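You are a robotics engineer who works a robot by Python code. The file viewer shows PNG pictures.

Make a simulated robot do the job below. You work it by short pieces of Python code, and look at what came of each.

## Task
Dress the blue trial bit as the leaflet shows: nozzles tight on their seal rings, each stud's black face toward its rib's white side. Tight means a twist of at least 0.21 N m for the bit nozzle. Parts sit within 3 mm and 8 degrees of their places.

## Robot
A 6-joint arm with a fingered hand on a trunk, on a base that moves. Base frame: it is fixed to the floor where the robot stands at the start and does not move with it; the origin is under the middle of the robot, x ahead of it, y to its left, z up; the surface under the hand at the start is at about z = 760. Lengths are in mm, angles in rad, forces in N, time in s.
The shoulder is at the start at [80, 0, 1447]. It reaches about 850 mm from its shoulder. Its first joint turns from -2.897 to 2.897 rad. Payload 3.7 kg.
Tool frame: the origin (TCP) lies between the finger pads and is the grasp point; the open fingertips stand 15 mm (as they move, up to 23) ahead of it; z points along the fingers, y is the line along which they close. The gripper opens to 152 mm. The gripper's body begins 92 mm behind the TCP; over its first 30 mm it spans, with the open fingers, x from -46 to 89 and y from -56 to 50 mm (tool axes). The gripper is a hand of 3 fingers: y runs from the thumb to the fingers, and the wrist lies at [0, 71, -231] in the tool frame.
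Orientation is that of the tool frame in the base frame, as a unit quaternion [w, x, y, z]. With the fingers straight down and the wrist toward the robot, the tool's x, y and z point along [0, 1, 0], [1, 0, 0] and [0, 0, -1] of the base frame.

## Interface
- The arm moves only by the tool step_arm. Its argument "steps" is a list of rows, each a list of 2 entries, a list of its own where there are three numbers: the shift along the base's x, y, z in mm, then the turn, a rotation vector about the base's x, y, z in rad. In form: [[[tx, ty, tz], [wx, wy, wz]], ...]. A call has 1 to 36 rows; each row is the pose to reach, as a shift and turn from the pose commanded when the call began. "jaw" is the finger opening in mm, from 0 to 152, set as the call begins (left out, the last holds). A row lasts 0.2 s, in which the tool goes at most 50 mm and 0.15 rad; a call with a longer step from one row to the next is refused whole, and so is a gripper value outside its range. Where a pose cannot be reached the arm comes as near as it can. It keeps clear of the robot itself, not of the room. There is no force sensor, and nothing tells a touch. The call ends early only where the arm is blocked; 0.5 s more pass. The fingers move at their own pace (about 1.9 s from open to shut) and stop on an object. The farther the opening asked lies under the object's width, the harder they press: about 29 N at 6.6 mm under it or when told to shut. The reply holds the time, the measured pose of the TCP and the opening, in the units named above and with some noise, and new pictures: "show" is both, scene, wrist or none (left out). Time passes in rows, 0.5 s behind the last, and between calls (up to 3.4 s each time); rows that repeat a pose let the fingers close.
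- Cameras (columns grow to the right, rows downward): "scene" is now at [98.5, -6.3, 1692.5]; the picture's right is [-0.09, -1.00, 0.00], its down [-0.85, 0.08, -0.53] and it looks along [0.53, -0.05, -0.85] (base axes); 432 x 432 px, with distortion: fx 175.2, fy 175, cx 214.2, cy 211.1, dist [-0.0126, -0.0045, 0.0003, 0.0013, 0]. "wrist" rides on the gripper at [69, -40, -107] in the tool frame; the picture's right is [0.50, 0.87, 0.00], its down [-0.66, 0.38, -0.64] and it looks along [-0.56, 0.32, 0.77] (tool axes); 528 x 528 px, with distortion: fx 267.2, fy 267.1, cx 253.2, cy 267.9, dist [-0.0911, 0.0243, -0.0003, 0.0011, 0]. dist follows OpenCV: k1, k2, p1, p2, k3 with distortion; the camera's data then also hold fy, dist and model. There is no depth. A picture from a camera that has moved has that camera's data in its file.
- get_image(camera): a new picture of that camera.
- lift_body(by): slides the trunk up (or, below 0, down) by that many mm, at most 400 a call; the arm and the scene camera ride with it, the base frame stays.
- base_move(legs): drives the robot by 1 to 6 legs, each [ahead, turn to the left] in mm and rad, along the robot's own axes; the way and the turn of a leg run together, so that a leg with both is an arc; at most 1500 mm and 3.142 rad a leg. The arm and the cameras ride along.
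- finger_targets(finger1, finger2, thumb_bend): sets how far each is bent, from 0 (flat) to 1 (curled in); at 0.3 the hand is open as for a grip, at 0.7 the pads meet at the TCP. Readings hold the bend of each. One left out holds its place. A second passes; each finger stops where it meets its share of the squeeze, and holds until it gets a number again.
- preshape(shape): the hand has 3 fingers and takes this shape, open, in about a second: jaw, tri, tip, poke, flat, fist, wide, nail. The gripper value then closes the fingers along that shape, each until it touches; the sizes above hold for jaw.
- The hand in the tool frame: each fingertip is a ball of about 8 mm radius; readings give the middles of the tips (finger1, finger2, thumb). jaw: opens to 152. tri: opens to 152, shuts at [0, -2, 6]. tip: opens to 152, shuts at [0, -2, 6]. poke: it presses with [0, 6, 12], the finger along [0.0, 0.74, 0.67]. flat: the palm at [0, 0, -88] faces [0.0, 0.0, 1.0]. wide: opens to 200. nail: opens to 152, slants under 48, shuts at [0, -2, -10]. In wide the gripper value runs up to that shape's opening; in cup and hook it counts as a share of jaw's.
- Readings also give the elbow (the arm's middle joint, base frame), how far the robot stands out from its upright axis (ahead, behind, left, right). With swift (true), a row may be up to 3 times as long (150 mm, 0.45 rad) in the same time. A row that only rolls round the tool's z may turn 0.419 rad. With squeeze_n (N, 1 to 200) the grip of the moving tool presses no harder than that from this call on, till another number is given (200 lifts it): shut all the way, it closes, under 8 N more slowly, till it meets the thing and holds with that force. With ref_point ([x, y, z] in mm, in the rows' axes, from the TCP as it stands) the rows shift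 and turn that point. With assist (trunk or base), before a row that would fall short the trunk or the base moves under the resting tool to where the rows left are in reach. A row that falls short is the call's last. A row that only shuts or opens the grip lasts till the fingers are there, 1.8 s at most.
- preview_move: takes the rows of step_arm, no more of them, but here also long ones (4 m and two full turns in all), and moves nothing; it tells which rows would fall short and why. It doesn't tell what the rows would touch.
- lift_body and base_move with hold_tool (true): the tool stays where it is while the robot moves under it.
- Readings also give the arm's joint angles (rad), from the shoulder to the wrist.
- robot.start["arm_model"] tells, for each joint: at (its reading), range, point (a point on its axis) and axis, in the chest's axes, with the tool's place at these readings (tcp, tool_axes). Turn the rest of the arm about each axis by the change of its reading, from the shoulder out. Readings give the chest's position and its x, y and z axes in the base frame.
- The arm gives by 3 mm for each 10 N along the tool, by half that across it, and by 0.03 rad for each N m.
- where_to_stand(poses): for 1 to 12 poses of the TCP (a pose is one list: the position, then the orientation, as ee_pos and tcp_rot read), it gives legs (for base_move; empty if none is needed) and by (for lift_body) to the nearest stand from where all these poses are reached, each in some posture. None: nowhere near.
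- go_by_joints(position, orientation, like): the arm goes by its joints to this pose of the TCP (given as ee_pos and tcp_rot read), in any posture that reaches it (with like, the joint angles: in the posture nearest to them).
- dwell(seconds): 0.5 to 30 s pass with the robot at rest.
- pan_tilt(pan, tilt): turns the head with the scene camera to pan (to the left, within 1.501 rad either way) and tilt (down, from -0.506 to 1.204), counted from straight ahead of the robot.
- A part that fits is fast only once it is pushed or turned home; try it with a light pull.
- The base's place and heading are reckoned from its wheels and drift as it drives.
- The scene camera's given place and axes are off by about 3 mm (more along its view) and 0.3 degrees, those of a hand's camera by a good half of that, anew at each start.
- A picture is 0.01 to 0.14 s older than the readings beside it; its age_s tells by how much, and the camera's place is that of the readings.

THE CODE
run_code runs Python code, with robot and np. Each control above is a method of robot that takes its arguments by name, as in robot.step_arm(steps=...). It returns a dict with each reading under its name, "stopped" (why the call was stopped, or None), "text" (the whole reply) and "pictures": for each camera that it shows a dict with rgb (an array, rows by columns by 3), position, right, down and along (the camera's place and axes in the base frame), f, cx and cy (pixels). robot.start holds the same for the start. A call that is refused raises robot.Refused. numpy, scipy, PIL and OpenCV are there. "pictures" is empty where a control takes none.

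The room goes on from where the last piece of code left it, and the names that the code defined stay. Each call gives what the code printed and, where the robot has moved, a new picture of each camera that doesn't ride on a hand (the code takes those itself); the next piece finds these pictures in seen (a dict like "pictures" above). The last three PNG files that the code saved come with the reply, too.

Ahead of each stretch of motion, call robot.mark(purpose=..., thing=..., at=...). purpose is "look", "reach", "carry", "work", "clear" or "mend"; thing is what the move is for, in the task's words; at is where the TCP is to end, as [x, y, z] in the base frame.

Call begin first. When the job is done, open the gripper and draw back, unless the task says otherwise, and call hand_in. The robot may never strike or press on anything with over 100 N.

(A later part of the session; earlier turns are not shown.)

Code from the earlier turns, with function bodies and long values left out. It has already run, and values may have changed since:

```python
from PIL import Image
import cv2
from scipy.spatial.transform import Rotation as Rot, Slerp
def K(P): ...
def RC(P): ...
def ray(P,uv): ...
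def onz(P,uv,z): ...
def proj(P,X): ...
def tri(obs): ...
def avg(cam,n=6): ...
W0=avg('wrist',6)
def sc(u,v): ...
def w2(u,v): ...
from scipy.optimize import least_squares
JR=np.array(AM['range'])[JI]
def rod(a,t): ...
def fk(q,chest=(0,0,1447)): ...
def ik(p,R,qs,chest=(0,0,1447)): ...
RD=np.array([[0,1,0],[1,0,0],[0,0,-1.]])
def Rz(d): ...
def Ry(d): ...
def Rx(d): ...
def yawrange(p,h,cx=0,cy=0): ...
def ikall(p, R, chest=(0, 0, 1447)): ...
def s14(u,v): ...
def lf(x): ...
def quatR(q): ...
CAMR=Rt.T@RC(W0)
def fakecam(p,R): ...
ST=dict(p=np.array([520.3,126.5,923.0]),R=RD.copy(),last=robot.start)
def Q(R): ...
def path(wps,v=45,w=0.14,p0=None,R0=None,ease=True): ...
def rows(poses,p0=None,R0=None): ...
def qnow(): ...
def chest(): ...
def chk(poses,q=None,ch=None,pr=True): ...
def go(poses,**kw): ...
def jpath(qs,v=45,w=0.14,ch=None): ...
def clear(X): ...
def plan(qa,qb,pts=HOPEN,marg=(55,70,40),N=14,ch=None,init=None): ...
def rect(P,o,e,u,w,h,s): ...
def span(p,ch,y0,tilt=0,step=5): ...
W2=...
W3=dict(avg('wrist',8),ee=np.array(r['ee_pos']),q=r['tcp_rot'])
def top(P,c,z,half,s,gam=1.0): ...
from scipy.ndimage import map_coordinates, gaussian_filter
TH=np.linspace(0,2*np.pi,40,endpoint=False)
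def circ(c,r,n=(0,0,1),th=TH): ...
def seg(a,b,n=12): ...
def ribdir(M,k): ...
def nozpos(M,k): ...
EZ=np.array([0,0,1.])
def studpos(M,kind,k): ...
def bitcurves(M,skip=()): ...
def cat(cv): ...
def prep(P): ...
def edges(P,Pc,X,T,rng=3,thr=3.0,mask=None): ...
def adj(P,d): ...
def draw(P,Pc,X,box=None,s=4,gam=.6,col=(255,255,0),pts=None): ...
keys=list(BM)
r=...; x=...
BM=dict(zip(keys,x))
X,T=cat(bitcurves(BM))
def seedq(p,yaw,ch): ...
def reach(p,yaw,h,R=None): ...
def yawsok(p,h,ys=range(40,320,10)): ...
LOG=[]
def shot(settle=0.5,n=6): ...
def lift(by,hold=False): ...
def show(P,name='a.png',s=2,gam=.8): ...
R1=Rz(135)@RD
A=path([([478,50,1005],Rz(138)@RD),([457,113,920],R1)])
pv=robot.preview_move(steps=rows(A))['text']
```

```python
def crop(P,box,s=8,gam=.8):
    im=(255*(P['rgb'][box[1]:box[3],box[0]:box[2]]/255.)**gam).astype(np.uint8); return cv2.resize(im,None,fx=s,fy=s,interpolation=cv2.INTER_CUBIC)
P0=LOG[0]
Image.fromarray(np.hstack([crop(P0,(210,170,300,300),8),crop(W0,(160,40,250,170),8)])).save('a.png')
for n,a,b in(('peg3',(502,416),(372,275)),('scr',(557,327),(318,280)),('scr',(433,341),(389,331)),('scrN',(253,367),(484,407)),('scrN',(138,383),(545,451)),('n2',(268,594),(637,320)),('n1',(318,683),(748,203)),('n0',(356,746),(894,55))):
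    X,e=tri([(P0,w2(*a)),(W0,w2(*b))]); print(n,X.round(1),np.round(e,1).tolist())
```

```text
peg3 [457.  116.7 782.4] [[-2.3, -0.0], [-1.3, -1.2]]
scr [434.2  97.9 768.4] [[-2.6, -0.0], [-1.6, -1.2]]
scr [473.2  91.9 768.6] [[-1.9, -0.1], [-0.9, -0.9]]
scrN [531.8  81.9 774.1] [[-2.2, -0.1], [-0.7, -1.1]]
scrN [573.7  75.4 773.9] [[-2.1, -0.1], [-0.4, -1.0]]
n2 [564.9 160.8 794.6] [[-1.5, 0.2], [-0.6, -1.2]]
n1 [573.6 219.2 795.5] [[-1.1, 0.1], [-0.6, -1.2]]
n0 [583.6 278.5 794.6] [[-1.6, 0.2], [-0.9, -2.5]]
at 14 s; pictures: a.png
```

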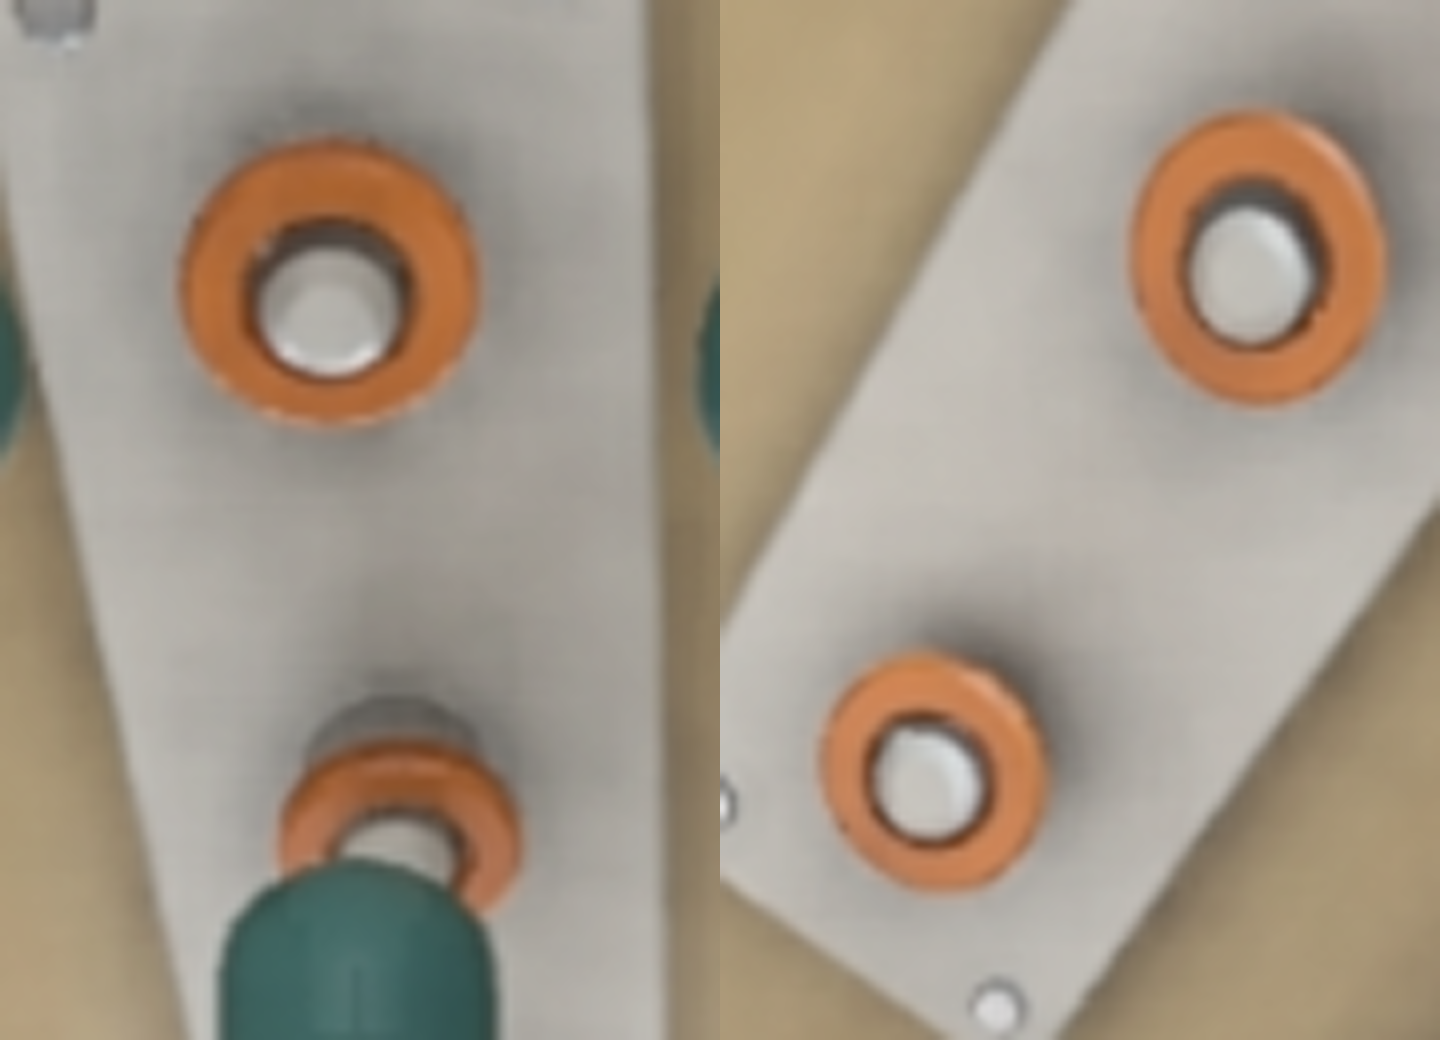

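```python
def toolcam(cp,CR):
    P=dict(W0); P['position']=np.array(cp,float); P['right'],P['down'],P['along']=CR.T; return P
Cs=[P0['Rt'].T@RC(P0), quatR(W3['q']).T@RC(W3), CAMR]; print(np.array(Cs))
def orth(M):
    u,s,vt=np.linalg.svd(M); return u@vt
CN=orth(np.mean(Cs,0)); TC=toolcam([69,-40,-107],CN)
def sph(Pc,c,r,th=TH):
    d=np.array(c)-Pc['position']; D=np.linalg.norm(d); d=d/D
    return circ(np.array(c)-d*r*r/D,r*np.sqrt(1-r*r/D/D),d,th)
X=np.vstack([sph(TC,t,8)[0] for t in P0['tips']])
Image.fromarray(draw(P0,TC,X,box=[140,170,380,350],s=6,gam=.7)).save('a.png')
X=np.vstack([sph(TC,t,8)[0] for t in np.array(robot.start['fingertips'])])
Image.fromarray(draw(W3,TC,X,box=[30,130,490,380],s=3,gam=.7)).save('b.png')
```

```text
[[[ 0.502 -0.661 -0.558]
  [ 0.865  0.386  0.321]
  [ 0.003 -0.644  0.765]]

 [[ 0.5   -0.664 -0.557]
  [ 0.866  0.384  0.32 ]
  [ 0.001 -0.642  0.766]]

 [[ 0.501 -0.661 -0.559]
  [ 0.866  0.381  0.324]
  [-0.001 -0.646  0.763]]]
at 14 s; pictures: a.png, b.png
```

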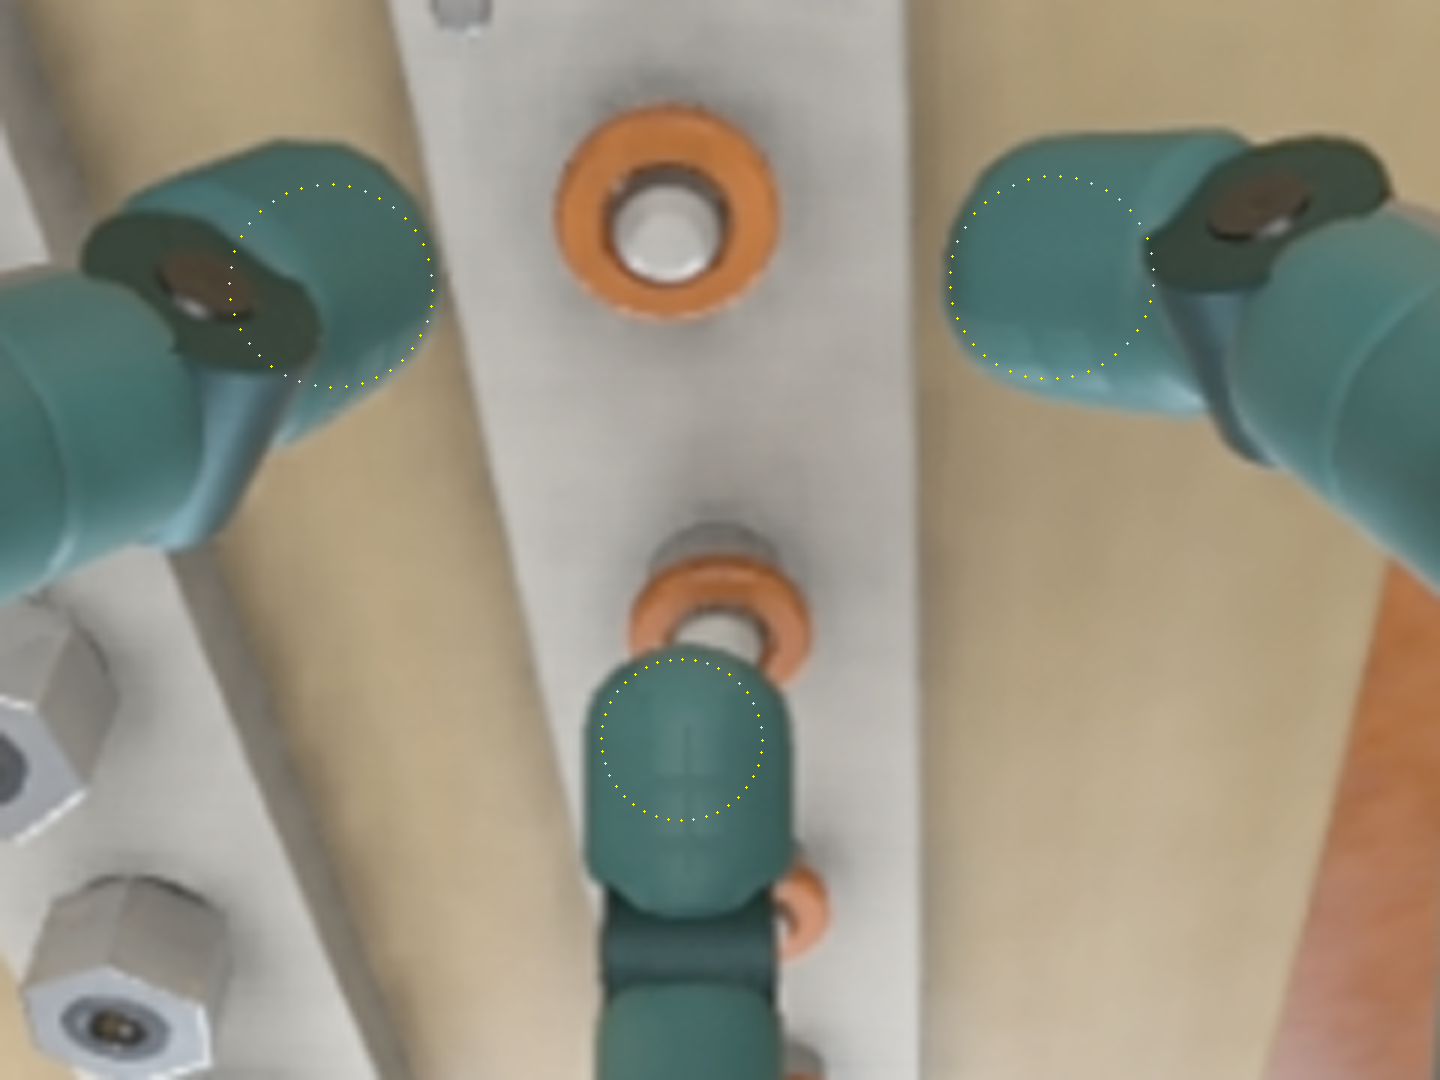

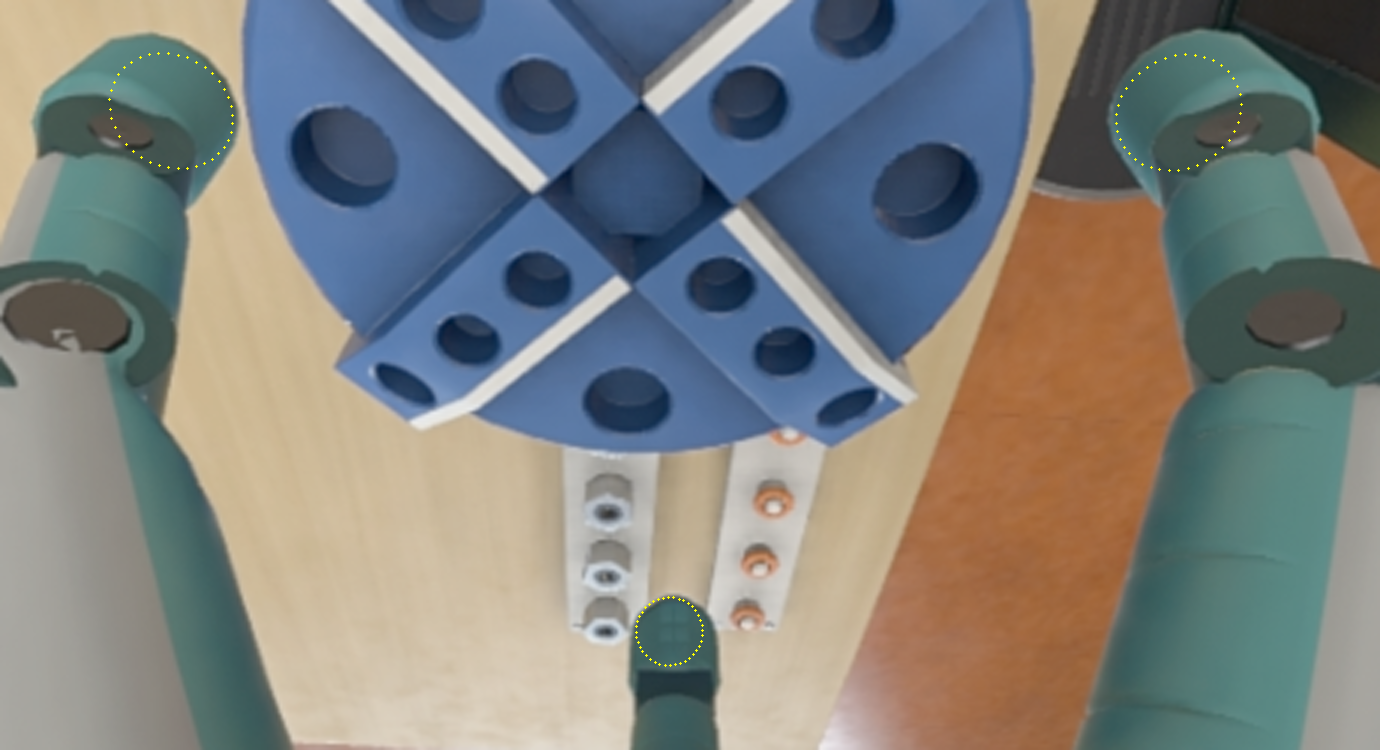

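```python
def torus_sil(Pc,c,Rm,rm,n=(0,0,1),th=TH,inner=False):
    n=np.array(n,float); C,T=circ(c,Rm,n,th); V=C-Pc['position']; V/=np.linalg.norm(V,axis=1)[:,None]
    N=np.cross(T,V); N/=np.linalg.norm(N,axis=1)[:,None]; sg=np.sign((N*(C-c)).sum(1))[:,None]
    return C+(-1 if inner else 1)*rm*N*sg,T
def orange(P):
    Pn=dict(P); f=P['rgb'].astype(float); o=(f[...,0]-f[...,2]); Pn['L']=np.repeat(gaussian_filter(o,.4)[...,None],3,2); return Pn
def fingermask(P,dil=2):
    f=gaussian_filter(P['rgb'].astype(float),(.7,.7,0)); m=(f[...,1]>f[...,0]*1.18+3)&(f[...,2]<f[...,1]*1.25)
    m=cv2.morphologyEx(m.astype(np.uint8),cv2.MORPH_OPEN,np.ones((3,3),np.uint8))
    return cv2.dilate(m,np.ones((2*dil+1,2*dil+1),np.uint8))>0
def fitring(Ps,c0,Ro=None,z=None,rm=2.5,Pcs=None):
    x=np.r_[c0,12.0 if Ro is None else Ro]; Pcs=Ps if Pcs is None else Pcs
    for rng in(6,3,2):
        E=[edges(orange(P),Pc,*torus_sil(Pc,x[:3],x[3]-rm,rm),rng,8,fingermask(P)) for P,Pc in zip(Ps,Pcs)]
        def f(x):
            return np.r_[np.concatenate([((proj(Pc,torus_sil(Pc,x[:3],x[3]-rm,rm)[0])-e[0])*e[1]).sum(1)[e[2]] for Pc,e in zip(Pcs,E)]),0 if Ro is None else 50*(x[3]-Ro),0 if z is None else 50*(x[2]-z)]
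        r=least_squares(f,x,loss='soft_l1',f_scale=.3); x=r.x
    return x,np.median(np.abs(r.fun)),len(r.fun)
for z in(776,778,780,782):
    print(z,fitring([P0],onz(P0,w2(502,411),z),z=z),fitring([W0],onz(W0,w2(373,273),z),z=z)[0],fitring([W0],onz(W0,w2(454,146),z),z=z)[0], onz(P0,w2(520,550),z))
print([tri([(P0,w2(*a)),(W0,w2(*b))]) for a,b in(((579,299),(299,283)),((408,319),(395,350)))])
```

```text
776 (array([456.159, 118.863, 776.   ,  12.567]), np.float64(0.1526283072219642), 42) [458.085 115.084 776.     12.502] [467.496 176.113 776.     12.387] [465.249 179.946 776.   ]
778 (array([455.878, 117.896, 778.   ,  12.411]), np.float64(0.15143996037012009), 42) [458.256 115.73  778.     12.403] [467.593 176.276 778.     12.289] [464.857 178.231 778.   ]
780 (array([455.597, 116.929, 780.   ,  12.255]), np.float64(0.15027929113286864), 42) [458.427 116.376 780.     12.303] [467.689 176.439 780.     12.19 ] [464.465 176.516 780.   ]
782 (array([455.316, 115.962, 782.   ,  12.099]), np.float64(0.14906158464951413), 42) [458.598 117.022 782.     12.204] [467.786 176.602 782.     12.092] [464.074 174.801 782.   ]
[(array([426.049,  91.564, 766.674]), [array([-3.159,  0.037]), array([-1.895, -1.286])]), (array([479.264,  83.636, 766.289]), [array([-2.332, -0.091]), array([-1.027, -1.125])])]
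at 14 s; pictures: none, as the robot has not moved
```

```python
MOUNT=np.array([69.3,-40.0,-107.0])
def toolof(P):
    R=RC(P)@CN.T; return P['position']-R@MOUNT,R
def ringtool(P,Ro=12.25,zt=6):
    uv=proj(TC,[0,0,zt]); x,e,n=fitring([P],[0,0,zt],Ro=Ro,Pcs=[toolcam(MOUNT,CN)]); return x,e,n
TC=toolcam(MOUNT,CN)
tp,Rt=toolof(P0); ring=np.array([455.6,116.9,780.0]); d=ring+[0,0,6]-tp; print(tp,d)
tgt=ST['p']+d
robot.mark(purpose='reach',thing='seal ring 1',at=tgt.round().tolist())
go(path([(tgt,R1)],v=18),jaw=38); P=shot(); print(toolof(P)[0],P['ee']-P0['ee'],P['position']-P0['position'])
for z in(778,780,782): print(z,fitring([P],[455.6,116.9,z],z=z))
print(fitring([P,P0],ring))
Image.fromarray(draw(P,TC,np.vstack([sph(TC,t,8)[0] for t in P['tips']]+[torus_sil(TC,np.array([0,0,6.]),9.75,2.5)[0]]),box=[160,170,350,330],s=6,gam=.7)).save('a.png')
```

```text
[453.875 116.94  831.747] [  1.725  -0.04  -45.747]
t 15.2 pos [457.6, 117.5, 787.0] err [-1.1  4.5 -0.3] [-0.2  0.2 -0.1] grip 36.8 q [-0.48  0.21  1.43 -0.67 -1.43 -1.86] chest 1360.0 
shot 1 ee [457.6 117.5 786.7] err [-1.1  4.5 -0.6] cam in tool [  69.8  -38.2 -106.6] grip 37.6 tips [[23.2, 14.6, 5.9], [-24.5, 14.4, 6.3], [0.0, -26.4, 6.1]]
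[456.143 118.368 786.285] [  1.6   2.1 -45.5] [  2.2   1.4 -45.5]
778 (array([457.025, 118.729, 778.   ,  12.521]), np.float64(0.24176554447073068), 42)
780 (array([456.65 , 117.388, 780.   ,  12.301]), np.float64(0.23666101989954047), 42)
782 (array([456.276, 116.047, 782.   ,  12.081]), np.float64(0.23105183003237068), 42)
(array([455.53 , 115.192, 783.291,  12.019]), np.float64(0.40127337858715006), 82)
at 16 s; pictures: scene, a.png
```

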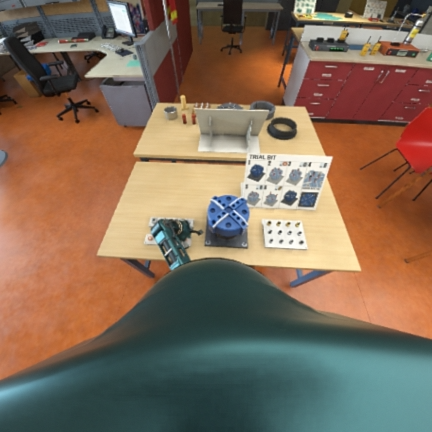

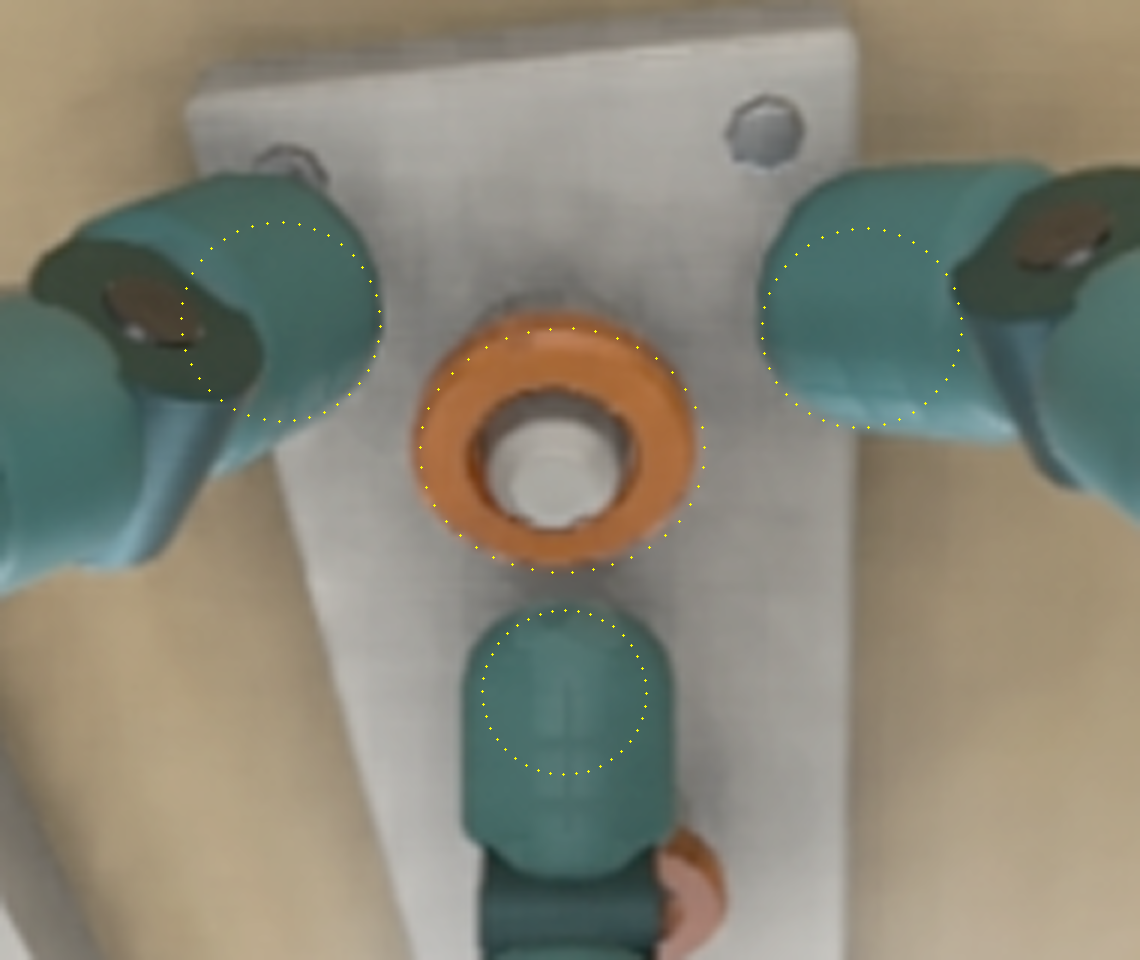

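```python
def stay(n=1,**kw): return go([(ST['p'],ST['R'])]*n,**kw)
r=stay(1,jaw=0,squeeze_n=5); print(r['fingertips'],r['bend'])
P=shot(0)
robot.mark(purpose='carry',thing='seal ring 1',at=(nozpos(BM,1)+[0,0,16]).round().tolist())
go([(ST['p']+[0,0,dz],R1) for dz in(5,13,25)]); Pb=shot()
def ringview(P,box=[190,185,320,305],s=6):
    x,e,n=ringtool(P); print('ring in tool',x,e,n)
    return draw(P,TC,np.vstack([sph(TC,t,8)[0] for t in P['tips']]+[torus_sil(TC,x[:3],x[3]-2.5,2.5)[0]]),box=box,s=s,gam=.7)
Image.fromarray(np.hstack([ringview(P),ringview(Pb)])).save('a.png')
```

```text
t 17.0 pos [458.0, 117.2, 786.7] err [-0.7  4.2 -0.6] [-0.3  0.  -0.1] grip 19.7 q [-0.48  0.21  1.43 -0.67 -1.43 -1.86] chest 1359.9 
[[17.1, 10.1, 5.5], [-15.2, 9.5, 6.3], [-0.3, -17.2, 6.4]] [0.64, 0.65, 0.65]
shot 2 ee [458.  117.2 786.7] err [-0.7  4.2 -0.6] cam in tool [  69.7  -38.5 -106.6] grip 19.7 tips [[17.1, 10.1, 5.5], [-15.2, 9.5, 6.3], [-0.3, -17.2, 6.4]]
t 18.1 pos [457.6, 115.0, 813.2] err [-1.1  2.   0.9] [-0.2  0.2 -0.1] grip 19.6 q [-0.47  0.2   1.54 -0.66 -1.5  -1.92] chest 1360.0 
shot 3 ee [457.6 114.8 813.2] err [-1.1  1.8  0.9] cam in tool [  69.5  -36.8 -105.1] grip 19.6 tips [[17.1, 10.1, 5.5], [-15.5, 8.9, 5.4], [-0.3, -17.2, 6.4]]
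ring in tool [ 2.133 -0.16   3.599 12.25 ] 0.1648314752789216 22
ring in tool [ 2.086  0.529  3.535 12.25 ] 0.14596574604135176 22
at 19 s; pictures: scene, a.png
```

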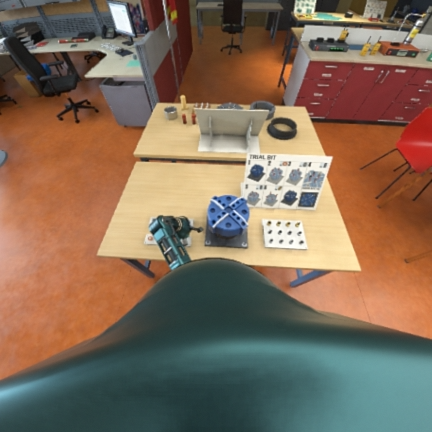

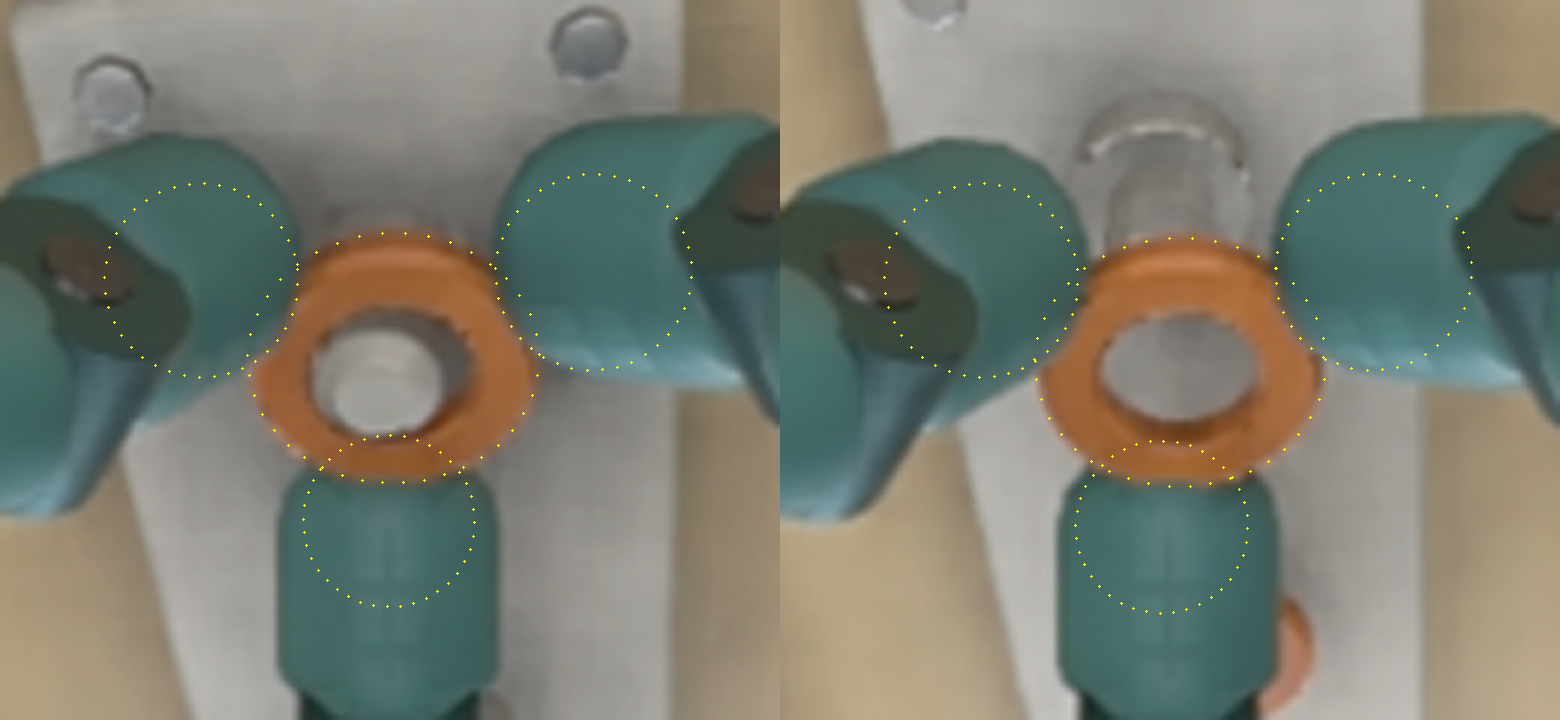

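```python
def hit(P,uv,p0,n):
    d=ray(P,uv)[0]; return P['position']+d*((np.array(p0)-P['position'])@n)/(d@n)
nn=np.array([.5,-.866,0]); uu=np.array([.866,.5,0])
for uv in((336.6,209.1),(828/2,480/2)):
    X=hit(TC,uv,nn*9,nn); print('pivot r,z',X@uu,X[2])
Rp=Rz(137)@RD; pp=nozpos(BM,3)+[0,0,42]
A=path([([460,108,930],R1),([470,45,988],R1),([495,-130,984],Rp),(pp,Rp)])
print(chk(A,pr=False)); pv=robot.preview_move(steps=rows(A))['text']; print(pv)
if pv.startswith('every'):
    robot.mark(purpose='carry',thing='seal ring 1',at=(nozpos(BM,3)+[0,0,16]).round().tolist())
    go(A); P=shot(); X,T=cat(bitcurves(BM)); Image.fromarray(draw(P,P,X,box=[0,60,528,440],s=3)).save('a.png'); print(ringtool(P))
```

```text
pivot r,z 43.89042636384664 -10.483500199214276
pivot r,z 59.442344183304996 -43.780867996972695
(np.float64(7.686295014811536e-11), np.float64(0.0794497797088205), array([ 0.328,  0.407,  1.859, -0.267, -1.611, -2.821]))
every row is in reach
fingertips at the last pose, as now bent (base frame): [[481.0, -177.0, 964.0], [504.0, -154.0, 964.0], [512.0, -183.0, 964.0]]
t 21.2 pos [495.3, -171.2, 971.7] err [-5.7  3.4  0.9] [ 0.   0.  -0.2] grip 19.6 q [ 0.32  0.39  1.89 -0.27 -1.63 -2.82] chest 1360.0 
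shot 4 ee [ 495.3 -170.8  971.8] err [-5.7  3.8  1. ] cam in tool [  68.2  -37.5 -106.7] grip 19.6 tips [[16.0, 9.4, 5.9], [-15.5, 8.9, 5.4], [-0.3, -17.2, 6.4]]
(array([ 2.449,  0.049,  2.548, 12.25 ]), np.float64(0.1177281246981365), 20)
at 22 s; pictures: scene, a.png
```

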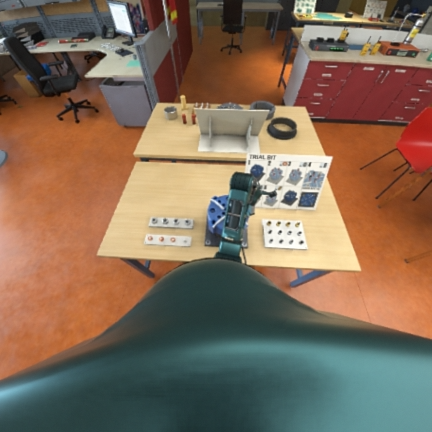

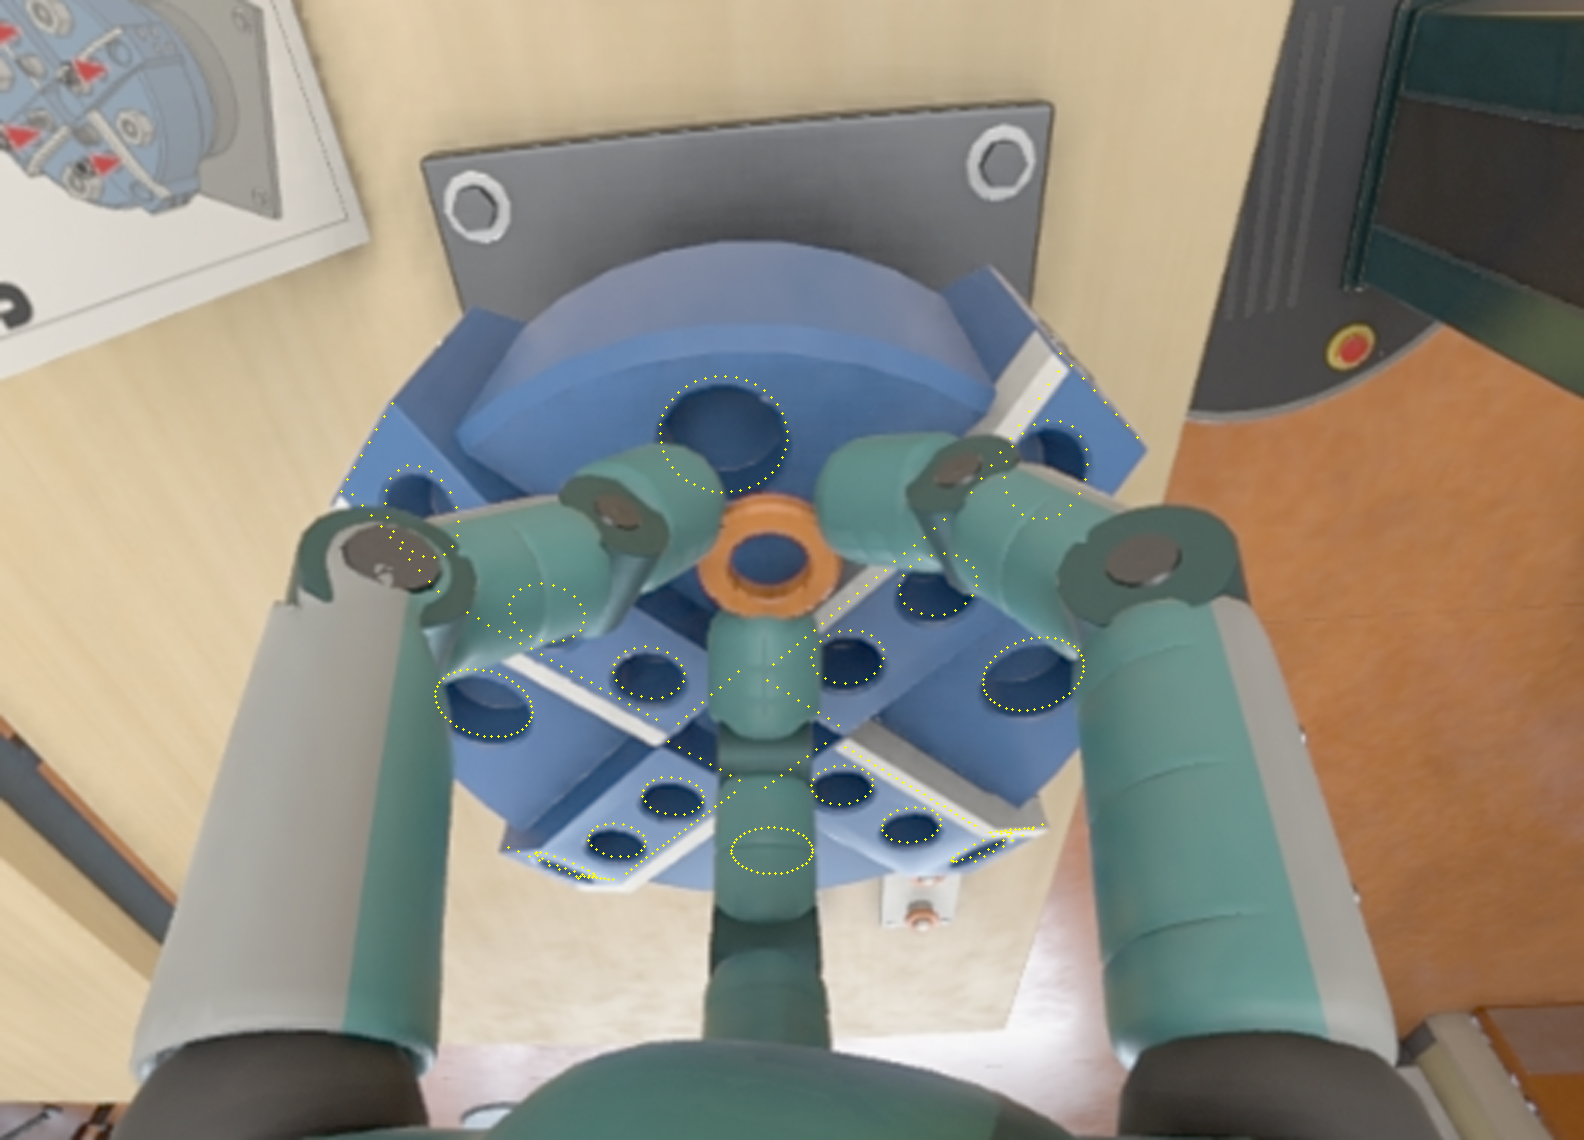

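```python
def bitcurves(M,skip=()):
    out={}
    for k in range(4):
        u,v=ribdir(M,k); c=np.array([M['cx'],M['cy'],M['zr']])
        out['n%d'%k]=circ(nozpos(M,k),M['rn'])
        for kind in'imo':
            p,n=studpos(M,kind,k); out[kind+str(k)]=circ(p,M['rg'] if kind=='o' else M['rs'],n,TH[::2]+.05)
        kn=c+u*M['kn']; en=c+u*M['end']-EZ*(M['end']-M['kn'])*np.tan(np.radians(M['tl']))
        out['wi%d'%k]=seg(c+u*M['hw']+v*M['ww'],kn+v*M['ww'],14)
        out['ws%d'%k]=seg(kn+v*M['ww'],en+v*M['ww'],8)
        out['we%d'%k]=seg(c+u*M['hw']+v*M['ww'],c+u*M['hw']-v*M['hw'],6)
        out['en%d'%k]=seg(en+v*M['ww'],en-v*M['hw'],8)
    return {k:v for k,v in out.items() if k not in skip}
BM['ww']=12.0
def partmask(P):
    if 'mask' not in P:
        f=gaussian_filter(P['rgb'].astype(float),(.7,.7,0))
        m=((f[...,1]>f[...,0]*1.12+2)&(f[...,2]<f[...,1]*1.15))|((f[...,0]>f[...,2]*2.2)&(f[...,0]>60))
        m=cv2.morphologyEx(m.astype(np.uint8),cv2.MORPH_OPEN,np.ones((4,4),np.uint8)); m=cv2.morphologyEx(m,cv2.MORPH_CLOSE,np.ones((9,9),np.uint8))
        P['mask']=cv2.dilate(m,np.ones((7,7),np.uint8))>0
    return P['mask']
def handeye(P,h):
    p,R=toolof(P); Pn=dict(P); C=R@Rot.from_rotvec(np.array(h[3:])/1000).as_matrix()@CN
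    Pn['position']=p+R@(MOUNT+h[:3]); Pn['right'],Pn['down'],Pn['along']=C.T; return Pn
def bundle(Ps,M0,free=None,rngs=(4,2.5,2,1.5),sp=1.0,sr=2.5):
    keys=list(M0) if free is None else free; n=len(keys)
    x=np.r_[[M0[k] for k in keys],np.concatenate([P.get('d',np.zeros(6)) for P in Ps])]
    def un(x): return dict(M0,**dict(zip(keys,x))),x[n:].reshape(-1,6)
    for rng in rngs:
        M,D=un(x); E=[]
        for P,d in zip(Ps,D):
            X,T=cat(bitcurves(M,P.get('skip',()))); E.append(edges(P,adj(P,d),X,T,rng,3,partmask(P)))
        def f(x):
            M,D=un(x); cv=bitcurves(M); o=[]
            for P,d,e in zip(Ps,D,E):
                X=np.vstack([a for k,(a,b) in cv.items() if k not in P.get('skip',())]); o.append(((proj(adj(P,d),X)-e[0])*e[1]).sum(1)[e[2]])
            return np.r_[np.concatenate(o),(D[:,:3]/sp*.3).ravel(),(D[:,3:]/sr*.3).ravel()]
        r=least_squares(f,x,loss='cauchy',f_scale=.35,max_nfev=25); x=r.x
    M,D=un(x)
    for P,d in zip(Ps,D): P['d']=d
    return M,D,np.median(np.abs(r.fun))
BM,D,e=bundle([W2,W3,P],BM); print({k:round(float(v),2) for k,v in BM.items()},D,e)
X,T=cat(bitcurves(BM)); Image.fromarray(draw(P,adj(P,P['d']),X,box=[100,140,400,370],s=5)).save('a.png')
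def intool(P,X):
    Pc=adj(P,P['d']); p,R=toolof(Pc); return (np.array(X)-p)@R,R
print(intool(P,nozpos(BM,3)))
```

```text
{'cx': 512.13, 'cy': -102.35, 'yaw': -9.06, 'zf': 928.83, 'zr': 943.81, 'Rn': 72.98, 'rn': 13.01, 'rs': 8.15, 'i0': 33.1, 'i1': 30.98, 'i2': 33.46, 'i3': 31.49, 'm0': 60.28, 'm1': 58.28, 'm2': 60.77, 'm3': 58.8, 'ro': 91.65, 'kn': 76.78, 'tl': 26.34, 'rg': 9.9, 'hw': 16.11, 'ww': 11.4, 'end': 109.53} [[-0.794  0.343  0.012 -3.971  4.063  0.436]
 [ 0.416  0.241 -0.009 -0.187  3.319 -1.366]
 [ 0.178 -0.812 -0.004 -4.413  5.108  1.087]] 0.2006465455059653
(array([-1.479, -8.017, 42.157]), array([[-0.686, -0.728, -0.004],
       [-0.728,  0.686, -0.007],
       [ 0.008, -0.002, -1.   ]]))
at 22 s; pictures: a.png
```

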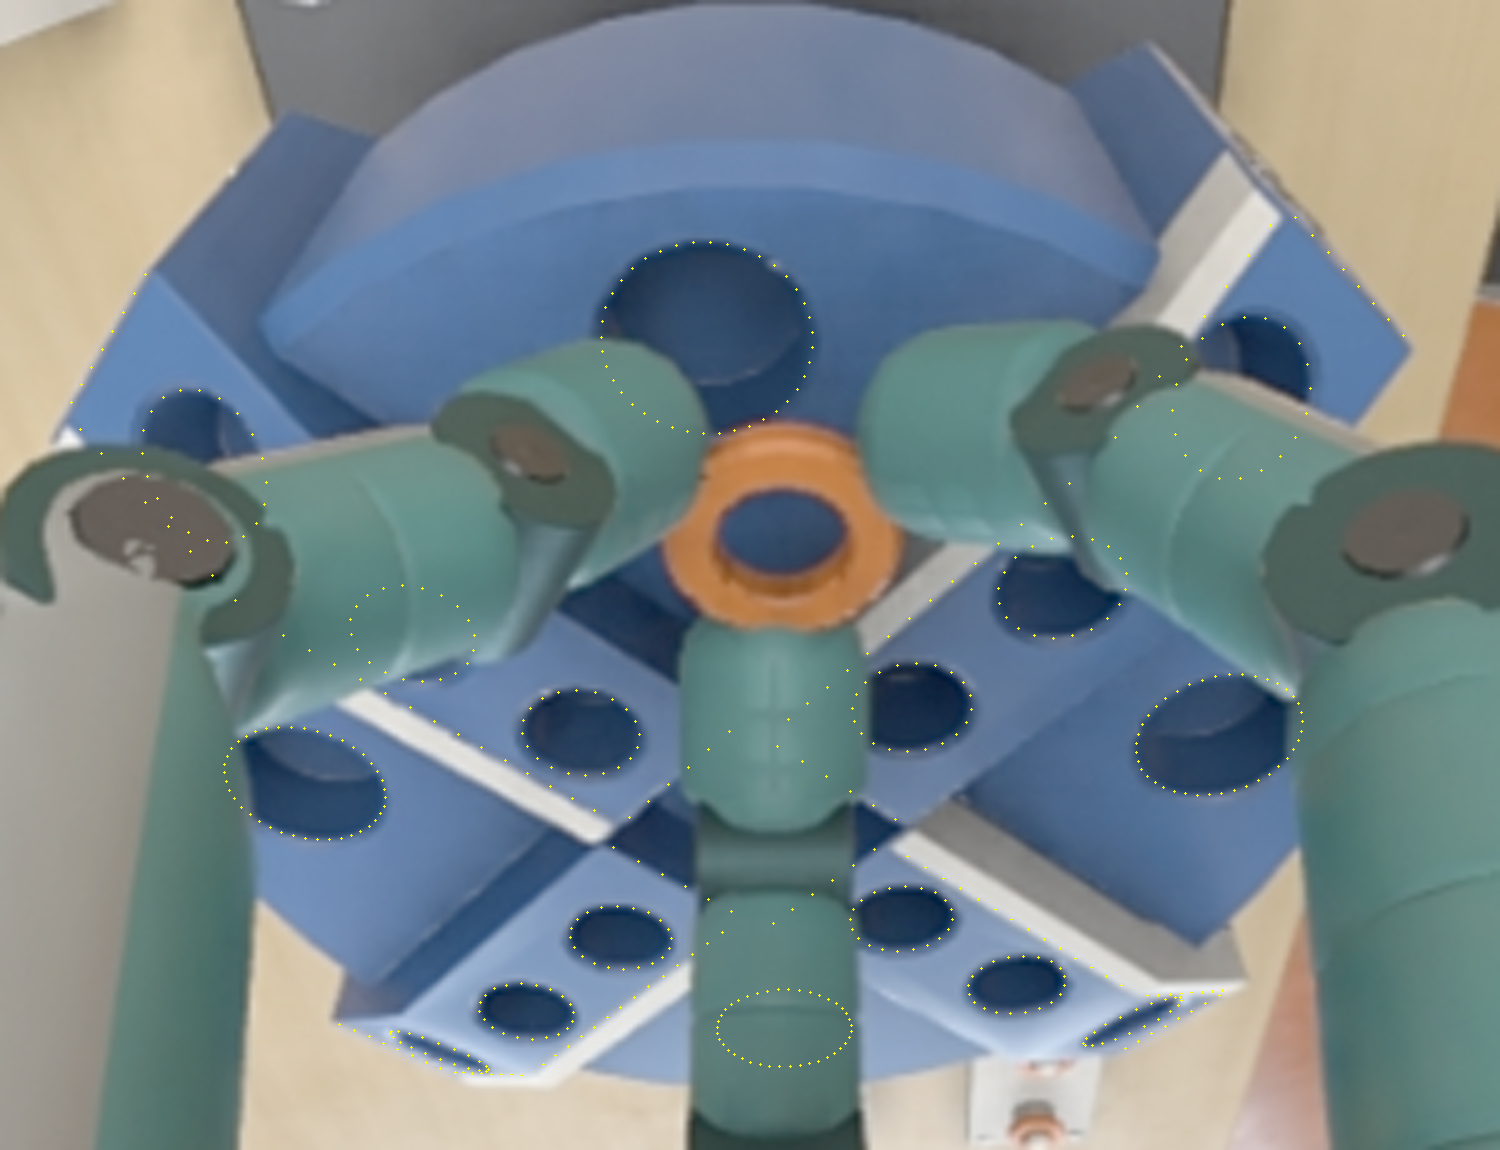

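```python
def loc(P,rngs=(5,3,2,1.5),d0=None,pr=True):
    """correct the camera pose of picture P against the bit model"""
    d=np.array(P.get('d',np.r_[0,0,0,DR(P)] if d0 is None else d0),float); X,T=cat(bitcurves(BM,P.get('skip',SKIP))); dr=DR(P)
    for rng in rngs:
        e=edges(P,adj(P,d),X,T,rng,3,partmask(P))
        f=lambda d:np.r_[((proj(adj(P,d),X)-e[0])*e[1]).sum(1)[e[2]],d[:3]/1.5*.3,(d[3:]-dr)/2*.3]
        r=least_squares(f,d,loss='cauchy',f_scale=.35); d=r.x
    P['d']=d
    if pr: print('loc',d.round(2),'med',np.median(np.abs(r.fun)).round(2),'inl',(np.abs(r.fun)<.6).sum(),'/',len(r.fun))
    return adj(P,d)
SKIP=()
HR=np.mean([toolof(p)[1].T@p['d'][3:] for p in(W2,W3,LOG[4])],0); print(HR)
def DR(P): return toolof(P)[1]@HR
def delta(P,target,intl):
    """world shift that brings tool point intl onto target"""
    p,R=toolof(adj(P,P['d'])); return np.array(target)-(p+R@np.array(intl,float))
RT=np.array([1.8,0.5,0])
d=delta(P,nozpos(BM,3)+[0,0,17.5],RT); print(d)
go(path([(ST['p']+[d[0],d[1],d[2]*.6],Rp),(ST['p']+d,Rp)],v=12)); P=shot(); Pc=loc(P)
print('left',delta(P,nozpos(BM,3)+[0,0,17],RT),ringtool(P))
X,T=cat(bitcurves(BM)); Image.fromarray(draw(P,Pc,X,box=[150,160,360,340],s=6)).save('a.png')
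```

```text
[-0.891  4.807 -0.062]
[  8.283  -3.75  -24.666]
t 22.6 pos [505.6, -176.0, 949.3] err [-3.6  2.3  3.2] [-0.3 -0.2 -0.2] grip 19.6 q [ 0.33  0.39  1.8  -0.27 -1.53 -2.79] chest 1360.5 
shot 5 ee [ 505.6 -176.   949.3] err [-3.6  2.3  3.2] cam in tool [  69.7  -38.6 -107.1] grip 19.6 tips [[16.0, 9.4, 5.9], [-15.5, 8.9, 5.4], [-0.3, -17.2, 6.4]]
loc [ 0.17  0.53 -0.24 -3.72  3.26 -3.1 ] med 0.38 inl 238 / 323
left [-2.296  1.922 -2.938] (array([ 2.897,  0.002,  1.581, 12.25 ]), np.float64(0.10216984284922538), 18)
at 23 s; pictures: scene, a.png
```

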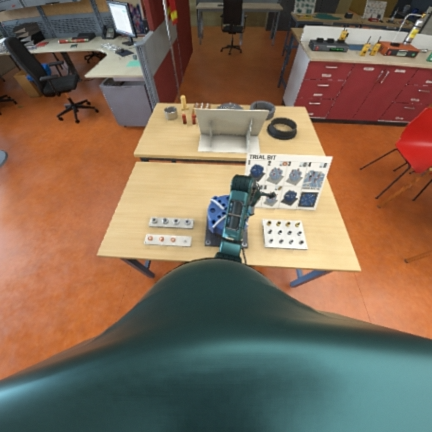

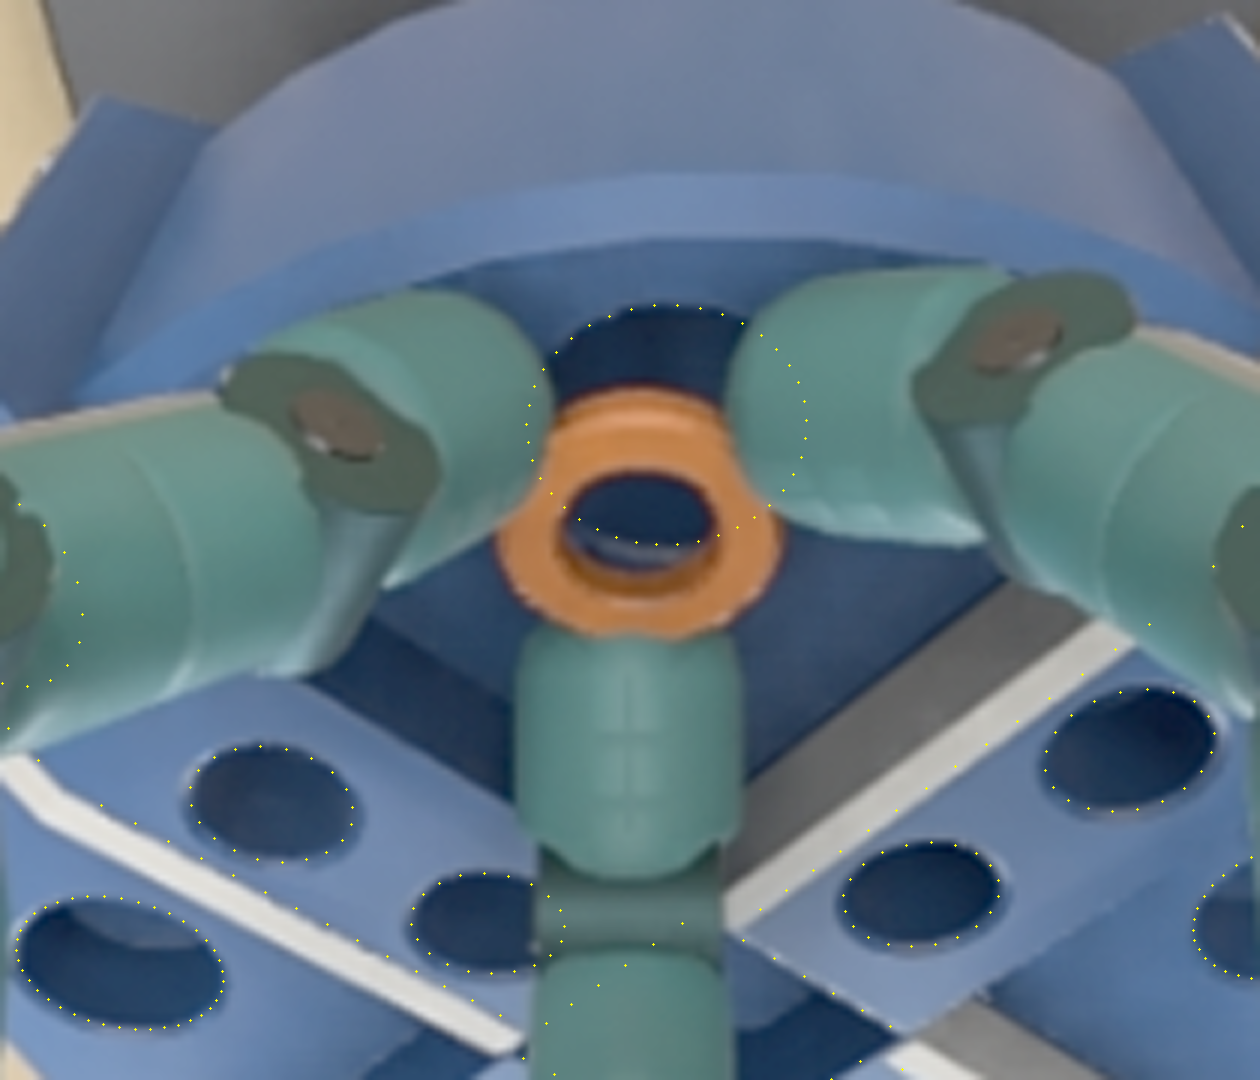

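```python
def ringcurves(Pc,x):
    c=x[:3]; n=np.array([x[3],x[4],1.]); n/=np.linalg.norm(n)
    a=torus_sil(Pc,c,x[5]-x[7],x[7],n); b=torus_sil(Pc,c,x[6]+x[7],x[7],n,inner=True)
    return np.vstack([a[0],b[0]]),np.vstack([a[1],b[1]])
def fitring2(P,Pc,x0,free):
    x=np.array(x0,float); O=orange(P); fm=fingermask(P,1); f_=P['rgb'].astype(float)
    for rng in(4,2.5,1.5):
        e=edges(O,Pc,*ringcurves(Pc,x),rng,8,None)
        ok=e[2].copy()
        # drop outer points hidden by the two near fingers
        C,_=ringcurves(Pc,x); 
        if Pc is TC:
            ang=np.degrees(np.arctan2(C[:40,1]-x[1],C[:40,0]-x[0])); ok[:40]&=~((np.abs((ang-22+180)%360-180)<38)|(np.abs((ang+82+180)%360-180)<38))
        def f(y):
            z=x.copy(); z[free]=y; return ((proj(Pc,ringcurves(Pc,z)[0])-e[0])*e[1]).sum(1)[ok]
        r=least_squares(f,x[free],loss='soft_l1',f_scale=.3); x[free]=r.x
    return x,np.median(np.abs(r.fun))
x,e=fitring2(LOG[2],TC,[1.8,0,4,0,0,12.25,7,2.5],[0,1,2,6,7]); print(x,e); RX=x.copy(); ims=[]
for i in(2,3,4,5):
    x,e=fitring2(LOG[i],TC,RX,[0,1,2,3,4]); print(i,x,e); ims.append(draw(LOG[i],TC,ringcurves(TC,x)[0],box=[222,212,292,278],s=6))
Image.fromarray(np.hstack(ims)).save('a.png')
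for p in LOG:
    ch=np.array([0,-1,p['h']]); qc,_=ik(p['cmd'],p['Rc'],p['q'],ch); print(((p['q']-qc)*1000).round(),(fk(p['q'],ch)[0]-p['ee']).round(1),(fk(p['q'],ch)[0]-toolof(p)[0]).round(1),p['q'])
```

```text
[-0.948  1.523  6.847  0.     0.    12.25   7.223  0.202] 0.19012446171945685
2 [-0.208  1.104  5.631  0.017 -0.029 12.25   7.223  0.202] 0.2119248438894654
3 [-1.457  2.614  7.486  0.002  0.008 12.25   7.223  0.202] 0.148558593459938
4 [-1.515  2.508  6.979  0.008 -0.008 12.25   7.223  0.202] 0.14189079963282908
5 [-1.654  2.693  6.724  0.02  -0.002 12.25   7.223  0.202] 0.29917044609081594
[-8.  1. -6. -5. -3.  9.] [ 0.1 -0.1 -0.2] [ 2.2 -1.7  0.2] [-0.473  0.206  1.609 -0.661 -1.566 -1.965]
[-12.   3.  -8.  -6.  -4.  12.] [-0.1 -0.9 -0.3] [ 1.4 -1.8  0.1] [-0.475  0.208  1.433 -0.67  -1.429 -1.857]
[-12.   3. -10.  -6.  -3.  12.] [-0.7 -0.7 -1. ] [ 0.8 -1.5 -0.5] [-0.475  0.208  1.431 -0.67  -1.428 -1.857]
[-6. -2. -1. -5. -4.  5.] [-1.  -1.3 -1.8] [ 1.3 -3.3  0.1] [-0.469  0.202  1.536 -0.663 -1.504 -1.923]
[ -6. -14.  30.  -9. -14.   2.] [ 0.4 -0.4  0.3] [ 1.3 -2.8  0.7] [ 0.321  0.391  1.892 -0.276 -1.627 -2.819]
[ -3.  -5.  22.  -6. -11.   2.] [ 1.9 -1.   0.5] [ 3.  -1.5  0.5] [ 0.326  0.387  1.798 -0.272 -1.527 -2.794]
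at 23 s; pictures: a.png
```

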